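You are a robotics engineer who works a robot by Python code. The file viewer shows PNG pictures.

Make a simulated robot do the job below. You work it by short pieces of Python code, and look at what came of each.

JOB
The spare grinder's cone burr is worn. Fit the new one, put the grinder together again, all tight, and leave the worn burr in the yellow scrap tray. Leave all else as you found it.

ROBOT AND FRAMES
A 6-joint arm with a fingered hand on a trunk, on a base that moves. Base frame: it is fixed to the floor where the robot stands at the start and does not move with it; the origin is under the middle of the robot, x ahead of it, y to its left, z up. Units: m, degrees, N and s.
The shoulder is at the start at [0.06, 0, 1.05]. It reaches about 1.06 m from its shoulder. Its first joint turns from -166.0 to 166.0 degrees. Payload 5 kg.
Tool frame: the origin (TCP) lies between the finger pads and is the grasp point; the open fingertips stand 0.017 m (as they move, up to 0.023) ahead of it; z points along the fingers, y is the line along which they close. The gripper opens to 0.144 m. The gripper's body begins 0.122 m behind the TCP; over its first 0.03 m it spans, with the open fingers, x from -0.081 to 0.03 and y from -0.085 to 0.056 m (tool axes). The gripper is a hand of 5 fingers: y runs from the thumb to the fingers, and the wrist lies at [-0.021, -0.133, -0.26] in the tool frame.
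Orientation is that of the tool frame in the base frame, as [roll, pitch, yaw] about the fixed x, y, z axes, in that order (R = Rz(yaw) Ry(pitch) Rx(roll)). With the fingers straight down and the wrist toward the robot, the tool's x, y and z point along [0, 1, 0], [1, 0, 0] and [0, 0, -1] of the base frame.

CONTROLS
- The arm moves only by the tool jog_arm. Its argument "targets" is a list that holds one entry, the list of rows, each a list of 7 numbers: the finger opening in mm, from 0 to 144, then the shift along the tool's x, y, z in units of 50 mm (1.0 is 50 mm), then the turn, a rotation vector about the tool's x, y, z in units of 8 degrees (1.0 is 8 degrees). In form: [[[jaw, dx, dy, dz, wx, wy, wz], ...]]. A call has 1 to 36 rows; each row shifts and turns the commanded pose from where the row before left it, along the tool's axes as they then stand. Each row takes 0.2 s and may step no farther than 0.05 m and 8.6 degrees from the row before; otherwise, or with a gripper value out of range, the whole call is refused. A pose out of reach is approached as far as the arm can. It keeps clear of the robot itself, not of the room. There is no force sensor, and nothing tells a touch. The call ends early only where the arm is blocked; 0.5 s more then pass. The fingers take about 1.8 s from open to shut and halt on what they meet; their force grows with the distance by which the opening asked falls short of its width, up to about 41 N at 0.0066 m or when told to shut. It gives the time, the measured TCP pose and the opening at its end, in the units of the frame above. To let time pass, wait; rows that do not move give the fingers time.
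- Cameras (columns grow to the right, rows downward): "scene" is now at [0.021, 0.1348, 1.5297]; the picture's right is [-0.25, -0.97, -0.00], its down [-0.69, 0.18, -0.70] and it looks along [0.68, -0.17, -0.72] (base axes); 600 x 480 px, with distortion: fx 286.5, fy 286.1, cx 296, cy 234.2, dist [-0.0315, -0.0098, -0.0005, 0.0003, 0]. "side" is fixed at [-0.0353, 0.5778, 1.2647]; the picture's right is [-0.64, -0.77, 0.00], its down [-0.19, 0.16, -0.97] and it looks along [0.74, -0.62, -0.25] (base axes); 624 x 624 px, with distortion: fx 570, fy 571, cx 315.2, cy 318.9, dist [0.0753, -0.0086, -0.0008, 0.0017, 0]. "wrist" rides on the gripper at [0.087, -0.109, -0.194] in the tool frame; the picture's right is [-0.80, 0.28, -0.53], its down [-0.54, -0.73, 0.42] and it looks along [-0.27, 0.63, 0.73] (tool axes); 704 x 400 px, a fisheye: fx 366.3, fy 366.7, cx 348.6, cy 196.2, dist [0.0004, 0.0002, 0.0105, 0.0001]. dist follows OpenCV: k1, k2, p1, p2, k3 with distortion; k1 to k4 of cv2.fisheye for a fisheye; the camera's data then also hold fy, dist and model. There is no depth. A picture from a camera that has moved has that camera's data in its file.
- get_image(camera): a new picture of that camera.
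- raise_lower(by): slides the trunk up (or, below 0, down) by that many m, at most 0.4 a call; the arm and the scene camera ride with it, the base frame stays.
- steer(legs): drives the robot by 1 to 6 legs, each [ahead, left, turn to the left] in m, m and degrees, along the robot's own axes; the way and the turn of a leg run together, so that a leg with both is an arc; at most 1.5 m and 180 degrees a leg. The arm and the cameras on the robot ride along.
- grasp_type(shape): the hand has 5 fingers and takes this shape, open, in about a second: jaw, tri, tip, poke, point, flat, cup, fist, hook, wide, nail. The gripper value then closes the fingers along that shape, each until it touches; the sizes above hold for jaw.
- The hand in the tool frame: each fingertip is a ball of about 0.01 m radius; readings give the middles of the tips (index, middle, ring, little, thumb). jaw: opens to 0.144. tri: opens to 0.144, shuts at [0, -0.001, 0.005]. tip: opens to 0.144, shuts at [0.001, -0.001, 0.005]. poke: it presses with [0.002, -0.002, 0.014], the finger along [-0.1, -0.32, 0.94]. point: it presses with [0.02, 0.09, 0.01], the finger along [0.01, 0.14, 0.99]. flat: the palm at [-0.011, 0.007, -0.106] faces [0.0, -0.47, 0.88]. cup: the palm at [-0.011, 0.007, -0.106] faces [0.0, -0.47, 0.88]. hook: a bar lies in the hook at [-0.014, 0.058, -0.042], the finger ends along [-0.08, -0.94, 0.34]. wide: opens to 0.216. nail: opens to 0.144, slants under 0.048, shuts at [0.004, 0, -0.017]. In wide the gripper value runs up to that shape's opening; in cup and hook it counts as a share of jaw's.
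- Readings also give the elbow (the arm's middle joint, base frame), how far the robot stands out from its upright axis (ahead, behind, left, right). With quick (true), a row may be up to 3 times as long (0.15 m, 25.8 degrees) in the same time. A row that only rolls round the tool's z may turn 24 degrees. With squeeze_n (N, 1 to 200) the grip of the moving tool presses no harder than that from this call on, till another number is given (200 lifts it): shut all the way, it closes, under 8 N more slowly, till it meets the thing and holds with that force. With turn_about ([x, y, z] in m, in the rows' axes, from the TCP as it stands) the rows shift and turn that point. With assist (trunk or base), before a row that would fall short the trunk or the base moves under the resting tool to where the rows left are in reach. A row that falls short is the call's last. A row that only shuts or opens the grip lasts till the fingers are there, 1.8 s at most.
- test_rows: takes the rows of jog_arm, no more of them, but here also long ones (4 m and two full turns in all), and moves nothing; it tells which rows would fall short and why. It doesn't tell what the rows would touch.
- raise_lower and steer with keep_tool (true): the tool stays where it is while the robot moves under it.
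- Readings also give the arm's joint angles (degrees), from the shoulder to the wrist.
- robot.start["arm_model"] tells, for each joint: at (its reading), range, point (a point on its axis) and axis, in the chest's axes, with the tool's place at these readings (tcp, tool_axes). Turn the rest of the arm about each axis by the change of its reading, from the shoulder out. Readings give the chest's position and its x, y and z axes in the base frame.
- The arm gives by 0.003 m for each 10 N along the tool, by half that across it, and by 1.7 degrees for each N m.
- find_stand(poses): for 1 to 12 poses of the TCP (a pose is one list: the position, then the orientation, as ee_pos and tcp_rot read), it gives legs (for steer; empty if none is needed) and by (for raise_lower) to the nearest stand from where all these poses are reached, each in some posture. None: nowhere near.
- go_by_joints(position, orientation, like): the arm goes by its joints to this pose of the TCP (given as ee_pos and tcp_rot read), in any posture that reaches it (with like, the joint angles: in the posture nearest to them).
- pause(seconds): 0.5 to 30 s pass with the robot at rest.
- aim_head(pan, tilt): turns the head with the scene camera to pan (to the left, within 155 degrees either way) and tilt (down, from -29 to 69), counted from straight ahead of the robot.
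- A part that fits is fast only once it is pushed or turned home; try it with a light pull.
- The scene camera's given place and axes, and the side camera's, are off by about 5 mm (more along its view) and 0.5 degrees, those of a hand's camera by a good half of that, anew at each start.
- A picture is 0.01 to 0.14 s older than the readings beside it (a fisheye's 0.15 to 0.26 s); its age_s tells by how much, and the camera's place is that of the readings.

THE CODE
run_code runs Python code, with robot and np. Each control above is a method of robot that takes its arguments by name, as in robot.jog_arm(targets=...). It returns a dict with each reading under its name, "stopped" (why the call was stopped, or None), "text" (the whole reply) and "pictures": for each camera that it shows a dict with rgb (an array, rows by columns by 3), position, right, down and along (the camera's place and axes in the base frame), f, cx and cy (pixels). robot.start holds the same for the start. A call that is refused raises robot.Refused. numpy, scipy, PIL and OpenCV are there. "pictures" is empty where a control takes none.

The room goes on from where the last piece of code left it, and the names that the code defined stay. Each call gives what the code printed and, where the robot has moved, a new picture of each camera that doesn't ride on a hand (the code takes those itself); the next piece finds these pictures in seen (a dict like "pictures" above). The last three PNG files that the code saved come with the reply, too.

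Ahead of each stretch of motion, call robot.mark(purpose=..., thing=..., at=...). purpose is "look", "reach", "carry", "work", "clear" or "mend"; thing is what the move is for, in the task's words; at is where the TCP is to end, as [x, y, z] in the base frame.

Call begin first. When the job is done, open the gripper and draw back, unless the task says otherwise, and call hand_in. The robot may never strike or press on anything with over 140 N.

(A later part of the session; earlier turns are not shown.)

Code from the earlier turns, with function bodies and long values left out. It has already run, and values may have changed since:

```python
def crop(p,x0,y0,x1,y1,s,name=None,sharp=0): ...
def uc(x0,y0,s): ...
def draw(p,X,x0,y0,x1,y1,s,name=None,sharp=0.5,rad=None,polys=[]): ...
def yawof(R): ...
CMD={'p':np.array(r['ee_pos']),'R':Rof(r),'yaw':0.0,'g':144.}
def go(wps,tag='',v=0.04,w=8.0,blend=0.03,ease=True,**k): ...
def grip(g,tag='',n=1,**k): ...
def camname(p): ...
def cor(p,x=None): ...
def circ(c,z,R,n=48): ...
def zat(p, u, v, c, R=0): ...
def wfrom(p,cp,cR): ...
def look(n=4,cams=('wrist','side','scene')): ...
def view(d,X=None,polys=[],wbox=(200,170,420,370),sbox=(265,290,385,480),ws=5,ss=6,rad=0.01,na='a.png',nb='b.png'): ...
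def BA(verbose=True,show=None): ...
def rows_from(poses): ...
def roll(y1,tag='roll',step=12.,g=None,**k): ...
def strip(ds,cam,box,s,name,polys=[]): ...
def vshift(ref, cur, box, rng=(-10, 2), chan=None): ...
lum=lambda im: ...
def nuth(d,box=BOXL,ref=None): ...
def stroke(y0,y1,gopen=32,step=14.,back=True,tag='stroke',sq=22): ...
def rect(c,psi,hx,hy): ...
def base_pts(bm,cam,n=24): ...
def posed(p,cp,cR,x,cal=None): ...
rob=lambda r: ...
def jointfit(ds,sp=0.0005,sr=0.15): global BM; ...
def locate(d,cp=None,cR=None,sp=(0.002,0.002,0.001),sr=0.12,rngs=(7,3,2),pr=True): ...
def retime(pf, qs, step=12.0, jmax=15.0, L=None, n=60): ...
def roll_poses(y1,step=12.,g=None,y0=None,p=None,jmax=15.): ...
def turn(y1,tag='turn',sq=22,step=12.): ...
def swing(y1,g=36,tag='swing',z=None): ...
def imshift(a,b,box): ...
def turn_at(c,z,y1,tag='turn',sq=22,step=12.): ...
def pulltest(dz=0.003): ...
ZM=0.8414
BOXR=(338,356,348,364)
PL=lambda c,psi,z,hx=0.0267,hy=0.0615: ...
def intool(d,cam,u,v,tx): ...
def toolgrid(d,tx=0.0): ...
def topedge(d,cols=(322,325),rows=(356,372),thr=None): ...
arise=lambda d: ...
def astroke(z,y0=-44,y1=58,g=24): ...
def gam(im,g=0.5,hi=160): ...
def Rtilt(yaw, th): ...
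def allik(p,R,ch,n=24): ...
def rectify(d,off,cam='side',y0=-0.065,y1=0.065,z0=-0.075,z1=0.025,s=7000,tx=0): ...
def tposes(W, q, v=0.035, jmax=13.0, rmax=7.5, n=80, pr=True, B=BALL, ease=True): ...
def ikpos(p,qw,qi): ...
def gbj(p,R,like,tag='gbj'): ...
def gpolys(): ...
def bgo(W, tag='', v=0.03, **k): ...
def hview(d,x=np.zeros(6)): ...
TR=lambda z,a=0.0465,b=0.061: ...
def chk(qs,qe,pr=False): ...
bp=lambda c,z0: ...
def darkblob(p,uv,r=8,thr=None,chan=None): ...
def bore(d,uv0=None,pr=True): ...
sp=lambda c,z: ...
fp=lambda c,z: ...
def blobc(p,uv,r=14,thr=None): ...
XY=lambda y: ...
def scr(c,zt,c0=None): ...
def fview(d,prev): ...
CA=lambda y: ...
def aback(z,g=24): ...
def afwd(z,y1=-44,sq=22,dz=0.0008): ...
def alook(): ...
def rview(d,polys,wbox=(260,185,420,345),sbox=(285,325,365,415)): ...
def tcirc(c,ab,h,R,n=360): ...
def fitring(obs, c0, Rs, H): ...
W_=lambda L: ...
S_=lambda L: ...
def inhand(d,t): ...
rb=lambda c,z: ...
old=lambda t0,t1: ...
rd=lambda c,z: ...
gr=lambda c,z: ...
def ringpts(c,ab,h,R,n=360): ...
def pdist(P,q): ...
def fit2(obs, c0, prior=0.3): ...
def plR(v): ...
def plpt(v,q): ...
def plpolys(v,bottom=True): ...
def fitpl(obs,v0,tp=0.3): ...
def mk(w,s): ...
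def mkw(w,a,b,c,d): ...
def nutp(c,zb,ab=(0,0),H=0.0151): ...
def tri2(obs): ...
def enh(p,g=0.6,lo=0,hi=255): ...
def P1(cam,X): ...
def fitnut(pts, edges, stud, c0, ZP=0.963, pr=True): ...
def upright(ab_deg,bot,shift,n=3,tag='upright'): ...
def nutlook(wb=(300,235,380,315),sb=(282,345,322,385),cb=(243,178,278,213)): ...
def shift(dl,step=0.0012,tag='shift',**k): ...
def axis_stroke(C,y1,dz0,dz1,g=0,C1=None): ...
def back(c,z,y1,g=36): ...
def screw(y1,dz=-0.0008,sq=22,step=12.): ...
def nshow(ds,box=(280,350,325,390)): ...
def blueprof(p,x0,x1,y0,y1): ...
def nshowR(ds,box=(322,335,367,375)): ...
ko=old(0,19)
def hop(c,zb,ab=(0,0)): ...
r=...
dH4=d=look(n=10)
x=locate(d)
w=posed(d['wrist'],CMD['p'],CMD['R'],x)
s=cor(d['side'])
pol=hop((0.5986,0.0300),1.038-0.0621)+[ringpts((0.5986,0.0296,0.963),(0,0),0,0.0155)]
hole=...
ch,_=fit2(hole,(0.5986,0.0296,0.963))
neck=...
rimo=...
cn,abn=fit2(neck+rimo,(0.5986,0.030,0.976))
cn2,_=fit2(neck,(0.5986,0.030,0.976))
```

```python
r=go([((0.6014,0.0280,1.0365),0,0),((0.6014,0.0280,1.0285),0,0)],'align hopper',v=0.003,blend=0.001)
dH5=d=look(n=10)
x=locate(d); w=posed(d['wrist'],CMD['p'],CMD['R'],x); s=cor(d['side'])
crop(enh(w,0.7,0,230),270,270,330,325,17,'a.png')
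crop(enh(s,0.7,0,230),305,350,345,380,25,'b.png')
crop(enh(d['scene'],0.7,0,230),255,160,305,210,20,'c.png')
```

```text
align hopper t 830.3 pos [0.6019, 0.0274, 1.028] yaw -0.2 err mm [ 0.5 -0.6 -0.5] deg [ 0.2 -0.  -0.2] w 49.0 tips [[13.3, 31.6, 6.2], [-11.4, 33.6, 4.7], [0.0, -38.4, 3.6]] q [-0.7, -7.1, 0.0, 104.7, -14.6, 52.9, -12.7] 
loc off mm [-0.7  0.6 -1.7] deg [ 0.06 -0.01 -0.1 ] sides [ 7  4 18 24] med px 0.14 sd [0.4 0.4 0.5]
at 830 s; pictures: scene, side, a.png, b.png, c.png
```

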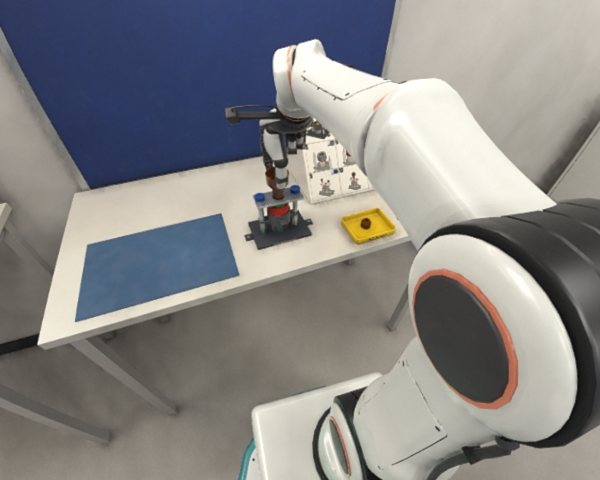

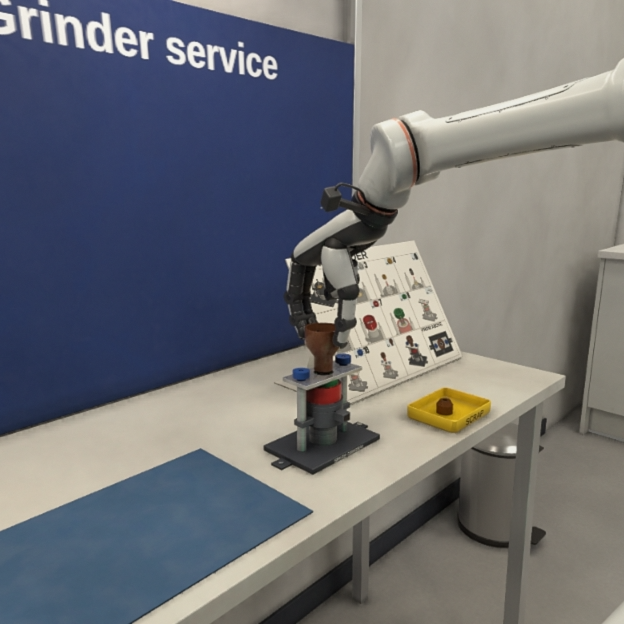

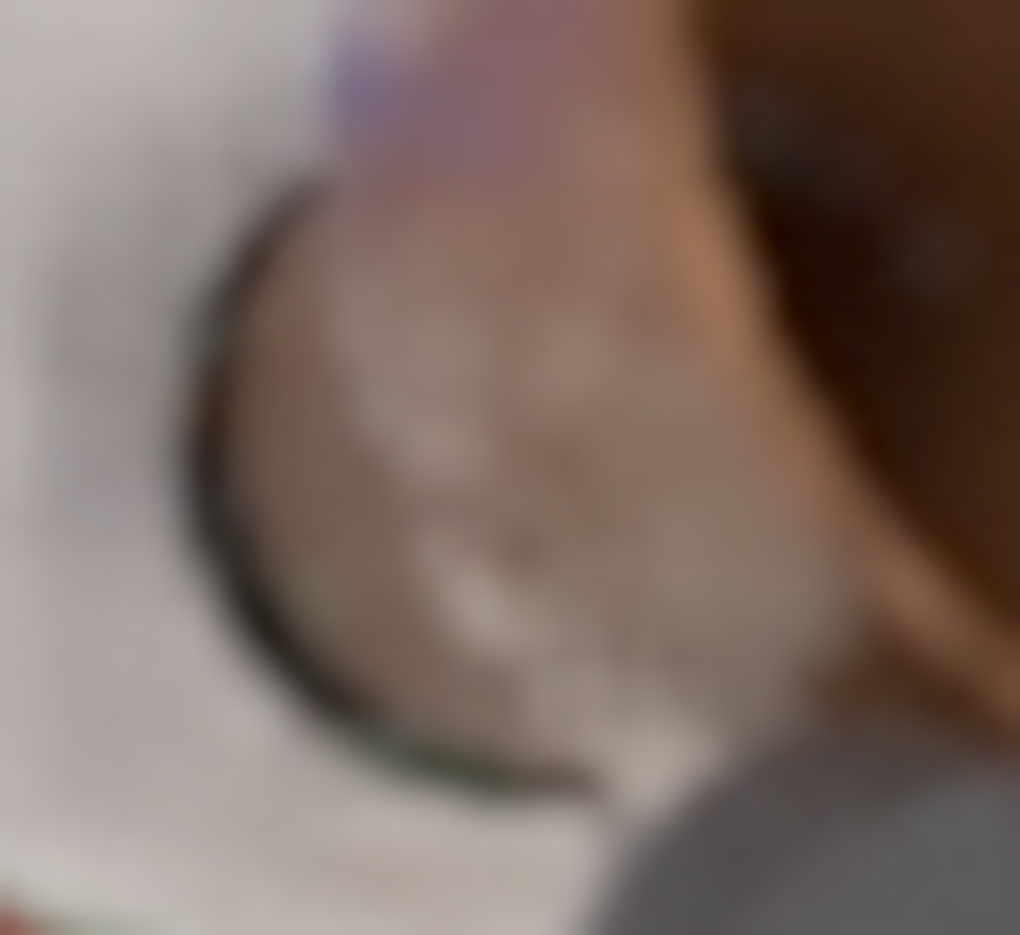

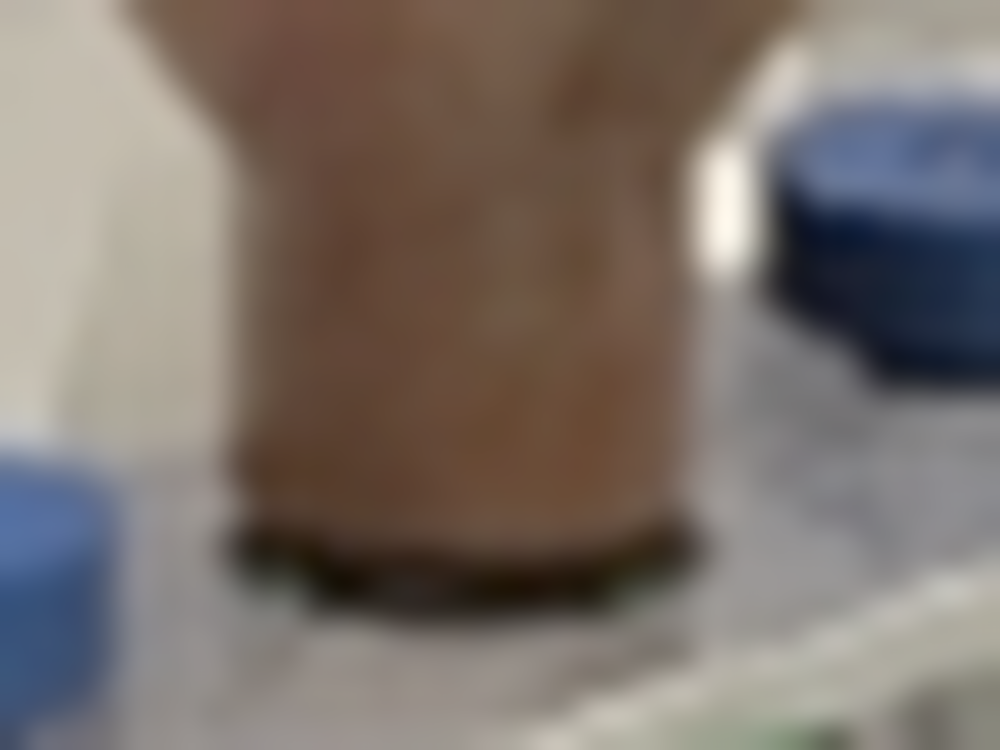

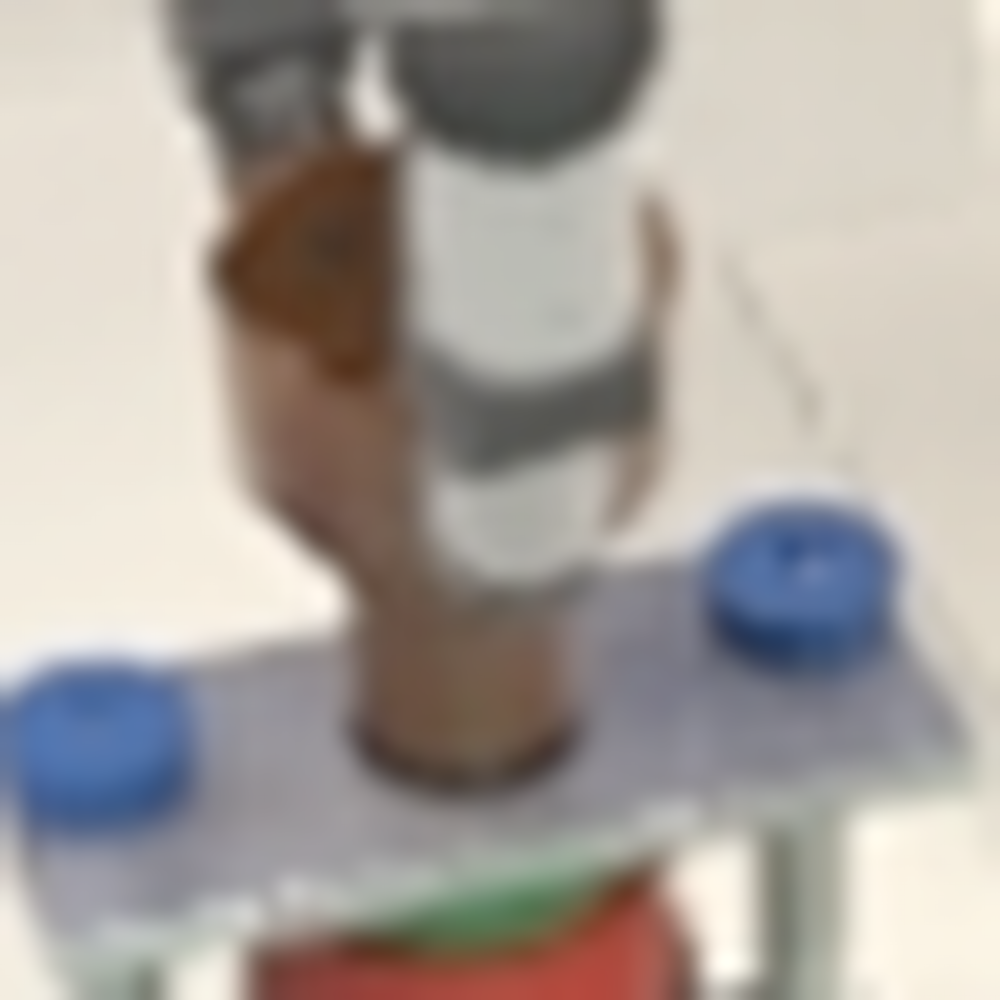

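```python
r=go([((0.6014,0.0278,1.0188),0,0)],'seat hopper',v=0.002)
dH6=d=look(n=10)
x=locate(d)
strip([ko[0],ko[1],d],'side',(295,320,355,390),7,'b.png')
strip([dict(k,wrist=enh(k['wrist'],0.7,0,230)) for k in (ko[1],dH5,d)],'wrist',(250,195,410,355),3,'a.png')
print(vshift(ko[1]['side'],d['side'],(306,325,326,345)),vshift(ko[0]['side'],d['side'],(310,325,326,345)))
```

```text
seat hopper t 831.8 pos [0.6021, 0.0263, 1.0203] yaw -0.2 err mm [ 0.7 -1.5  1.5] deg [ 0.2 -0.  -0.2] w 47.7 tips [[13.3, 31.6, 6.2], [-11.4, 33.6, 4.7], [1.4, -37.7, 4.2]] q [-0.6, -7.1, 0.0, 106.0, -14.0, 51.4, -12.5] 
loc off mm [-0.7  0.4  0.3] deg [ 0.03 -0.   -0.1 ] sides [ 7  4 17 24] med px 0.09 sd [0.4 0.4 0.5]
(np.float64(-0.66), np.float64(0.988)) (np.float64(-1.18), np.float64(0.887))
at 832 s; pictures: scene, side, b.png, a.png
```

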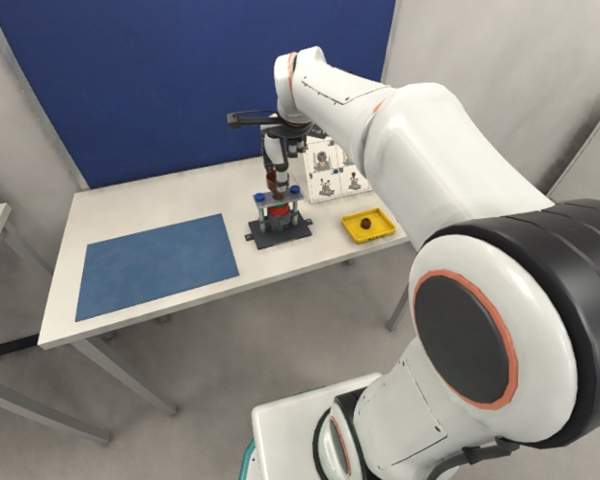

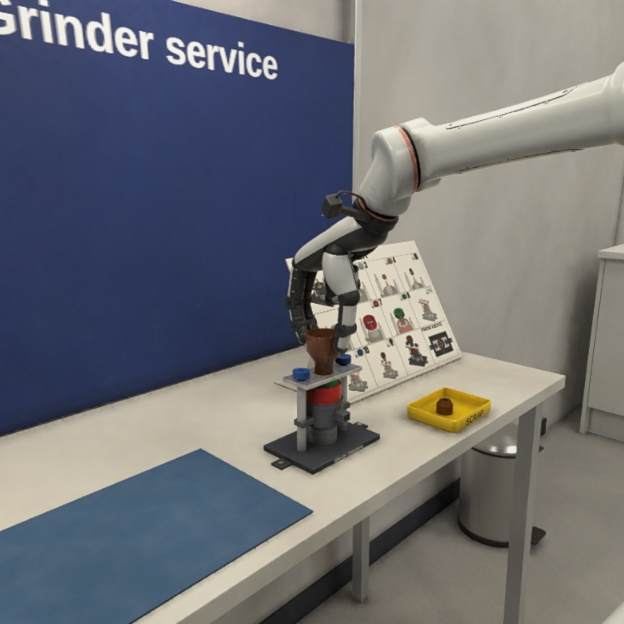

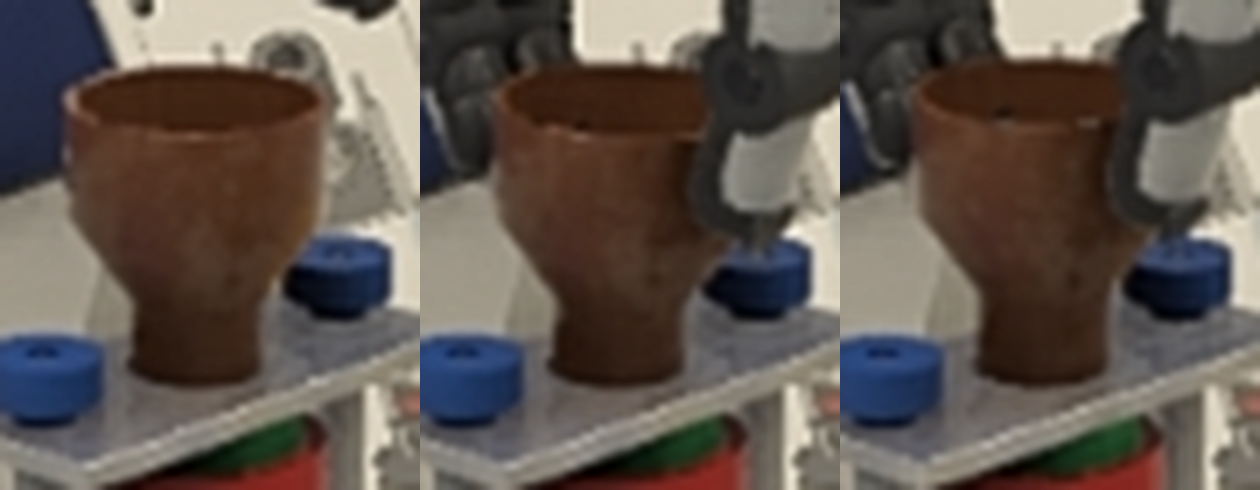

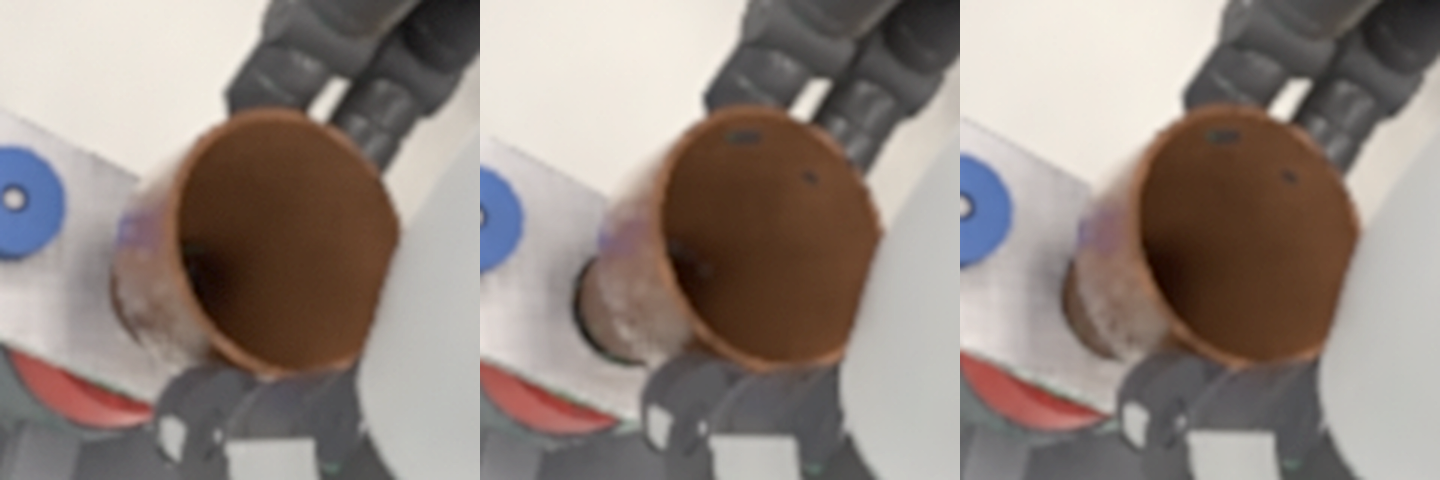

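```python
robot.mark(purpose="clear",thing="hopper",at=[0.6014,0.0278,1.075])
r=grip(80,'open')
dH7=d=look(n=12)
strip([ko[0],d],'side',(295,320,355,390),10,'b.png')
strip([dict(k,wrist=enh(k['wrist'],0.7,0,230)) for k in (ko[1],d)],'wrist',(250,195,410,355),4,'a.png')
print(vshift(ko[1]['side'],d['side'],(306,325,326,345)),vshift(ko[0]['side'],d['side'],(310,325,326,345)),vshift(ko[0]['side'],d['side'],(312,334,332,344)))
```

```text
open t 833.5 pos [0.6021, 0.0261, 1.0205] yaw -0.2 err mm [ 0.7 -1.7  1.7] deg [ 0.2 -0.  -0.2] w 79.9 tips [[12.5, 50.1, 5.8], [-12.2, 50.1, 5.8], [0.2, -49.8, 3.8]] q [-0.6, -7.2, 0.0, 106.0, -14.1, 51.4, -12.5] 
(np.float64(0.4), np.float64(0.964)) (np.float64(-0.4), np.float64(0.946)) (np.float64(-8.0), np.float64(0.71))
at 834 s; pictures: scene, side, b.png, a.png
```

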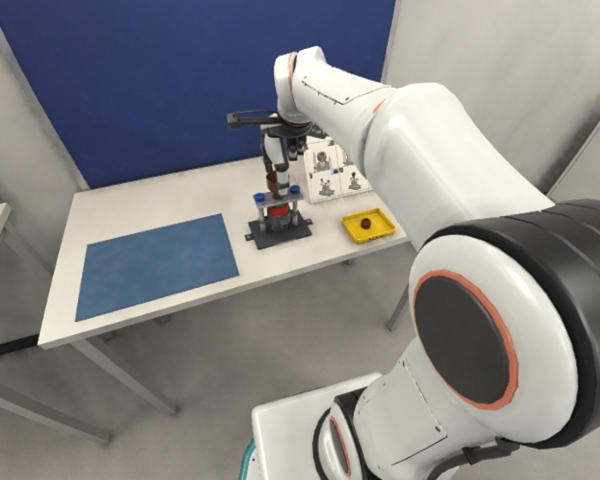

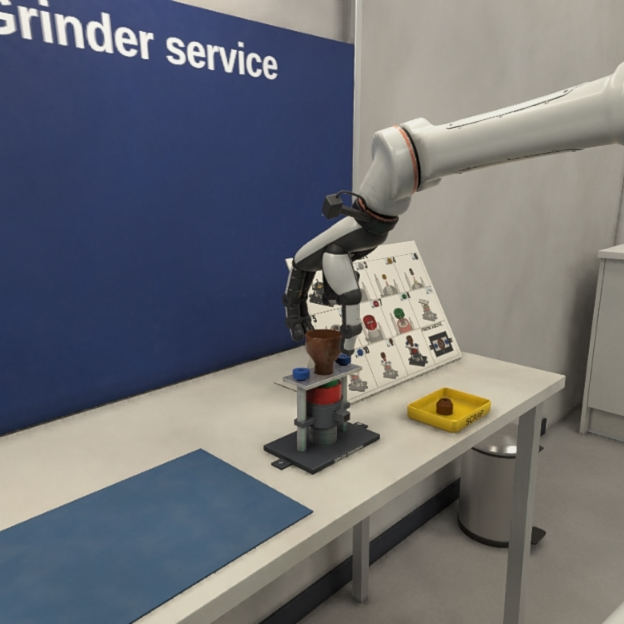

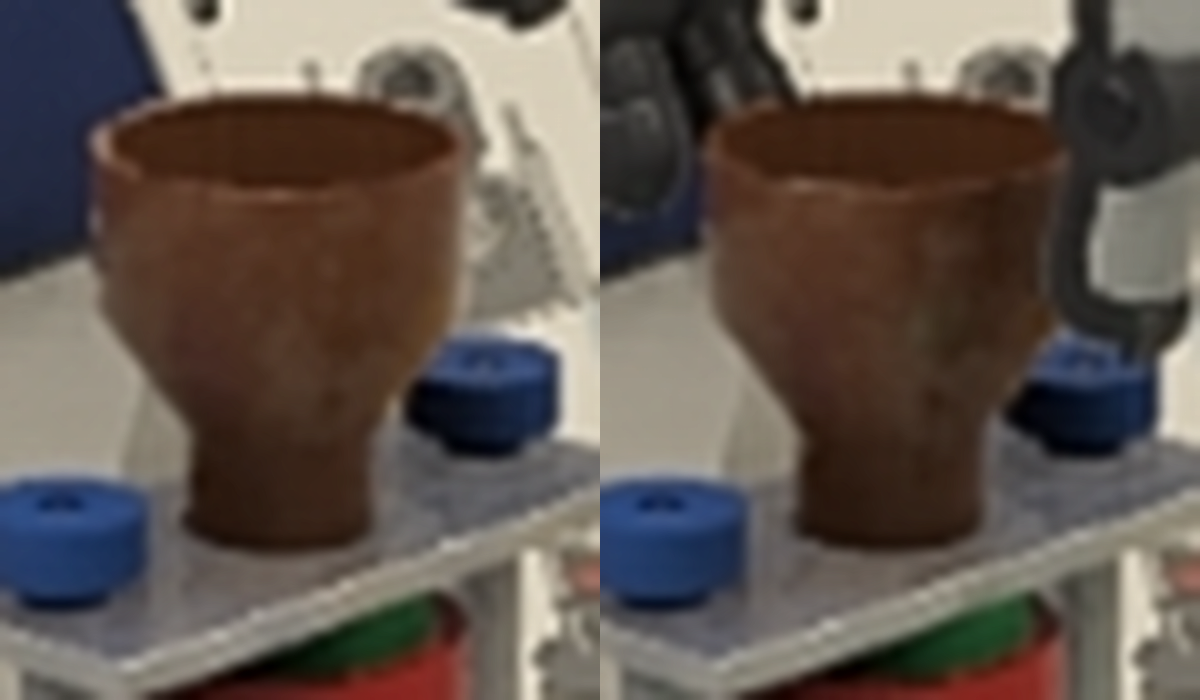

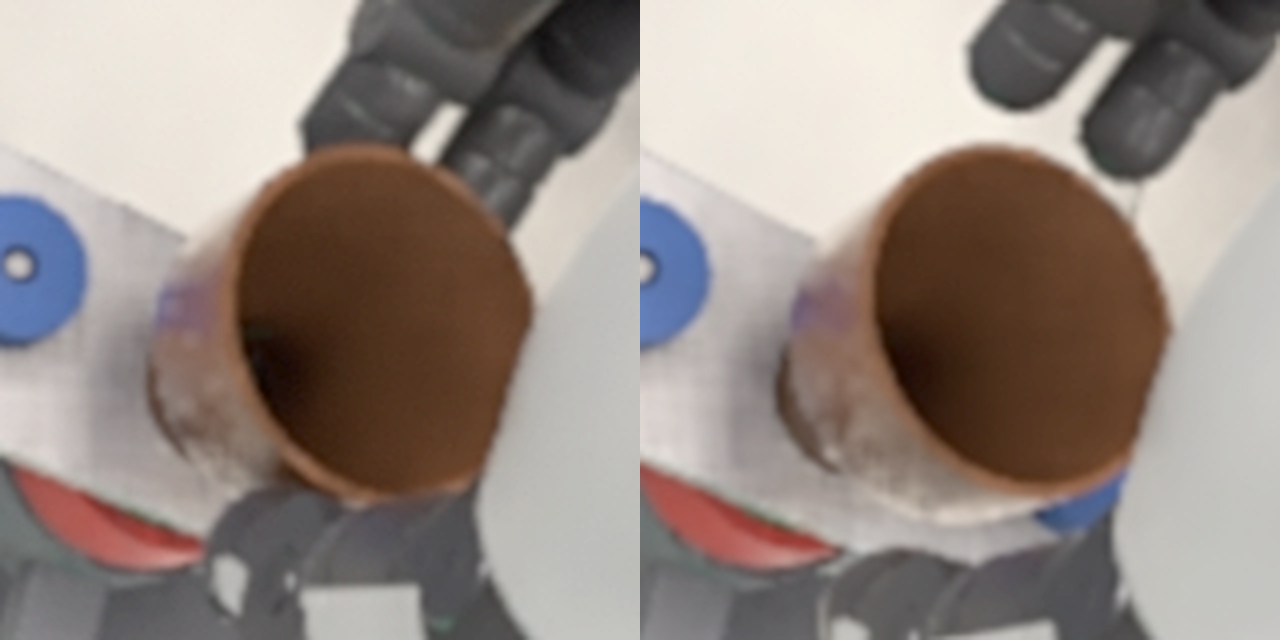

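```python
robot.mark(purpose="clear",thing="grinder",at=[0.52,0.03,1.17])
r=go([((0.6014,0.0278,1.11),0,84),((0.52,0.03,1.17),0,90)],'draw back',v=0.03)
dF=d=look(n=12)
st={'side':robot.start['pictures']['side'],'scene':robot.start['pictures']['scene']}
strip([st,d],'side',(255,315,395,480),5,'a.png')
strip([st,d],'side',(0,230,624,624),1,'b.png')
crop(d['side'],395,375,505,440,9,'c.png')
print(vshift(st['side'],d['side'],(310,325,326,345)))
print(nuth(d,ref=st['side']),'|',nuth(d,BOXR,st['side']))
```

```text
draw back t 836.3 pos [0.5208, 0.0304, 1.1713] yaw -0.2 err mm [0.8 0.4 1.3] deg [ 0.2 -0.  -0.2] w 90.9 tips [[12.3, 54.1, 5.6], [-11.9, 54.4, 5.1], [-0.6, -56.2, 4.1]] q [-1.5, -16.8, 0.0, 93.7, -23.1, 78.1, -20.3] 
(np.float64(-0.02), np.float64(0.99))
rise mm: 0.00 (0.99), 0.15 (1.00) | rise mm: -0.03 (1.00), -0.45 (0.98)
at 836 s; pictures: scene, side, a.png, b.png, c.png
```

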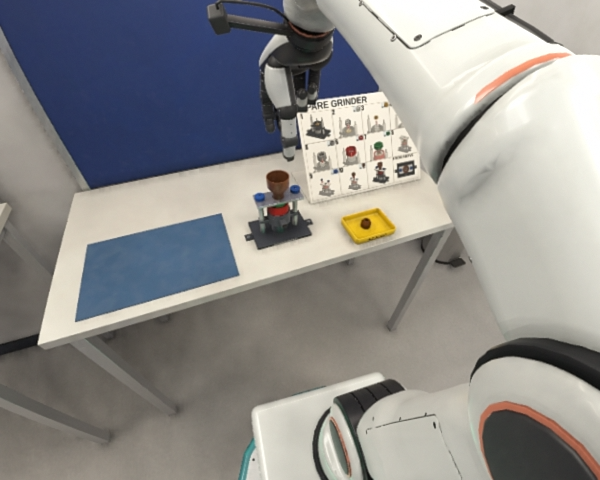

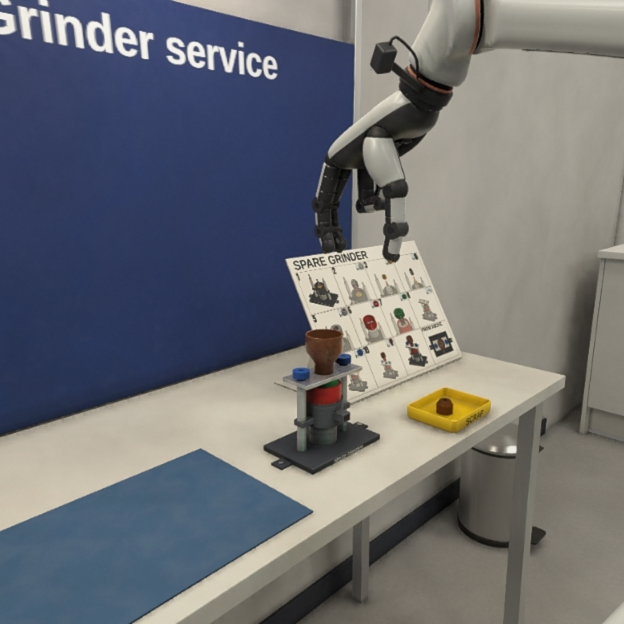

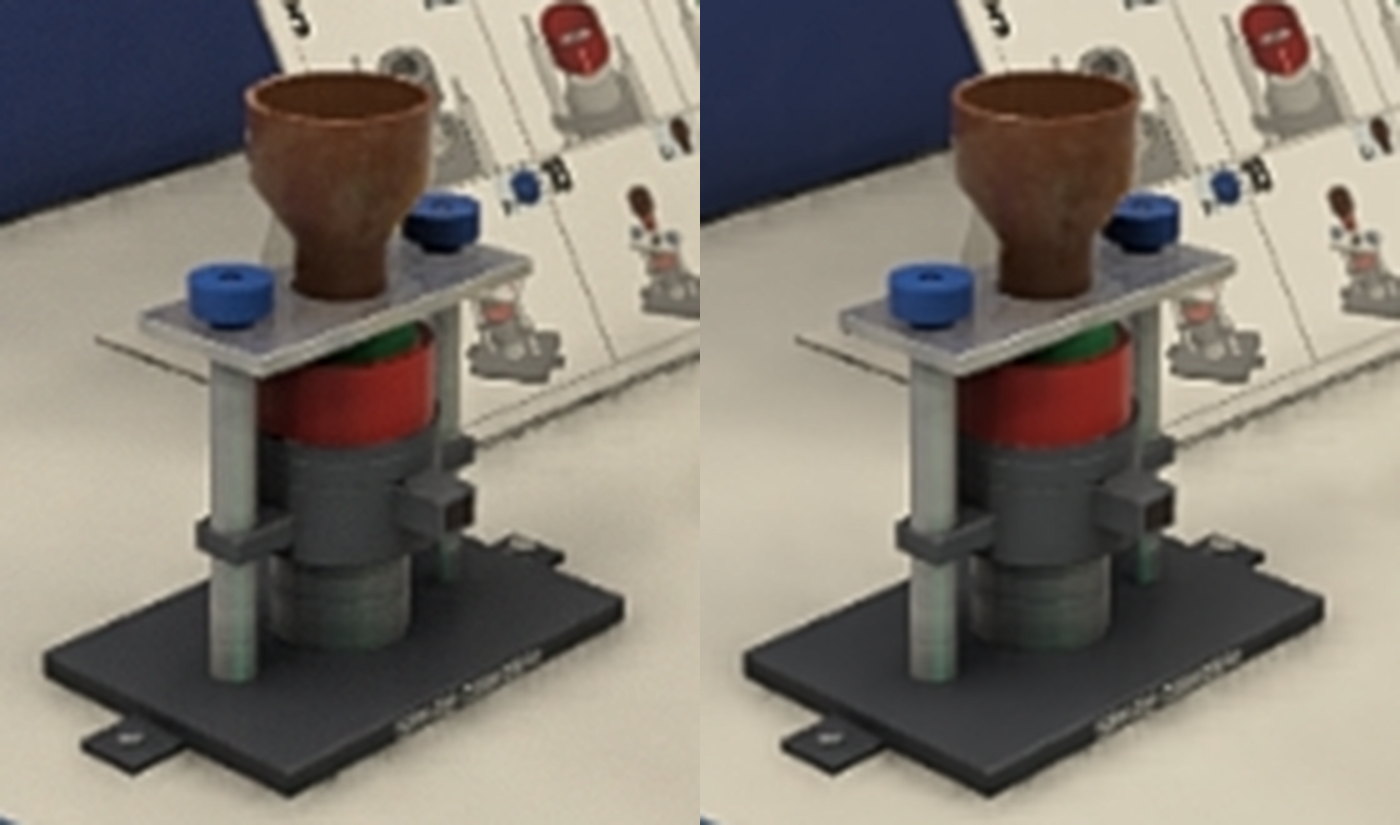

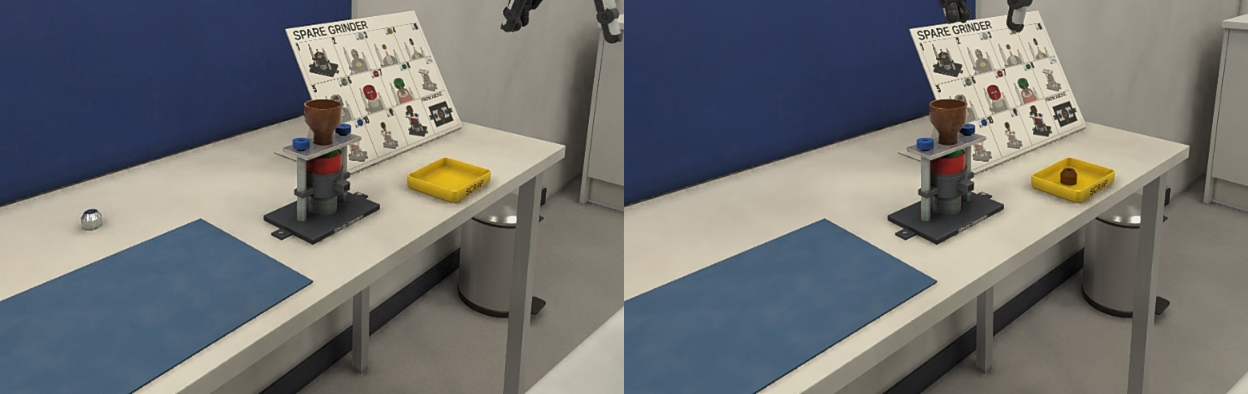

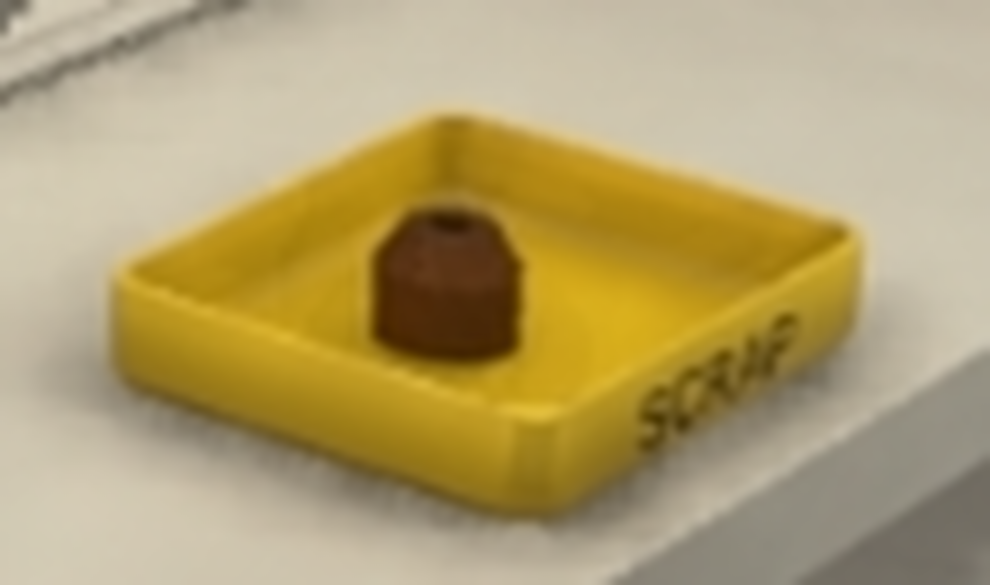

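Request:
hand_in()

```text
Handed in.
```

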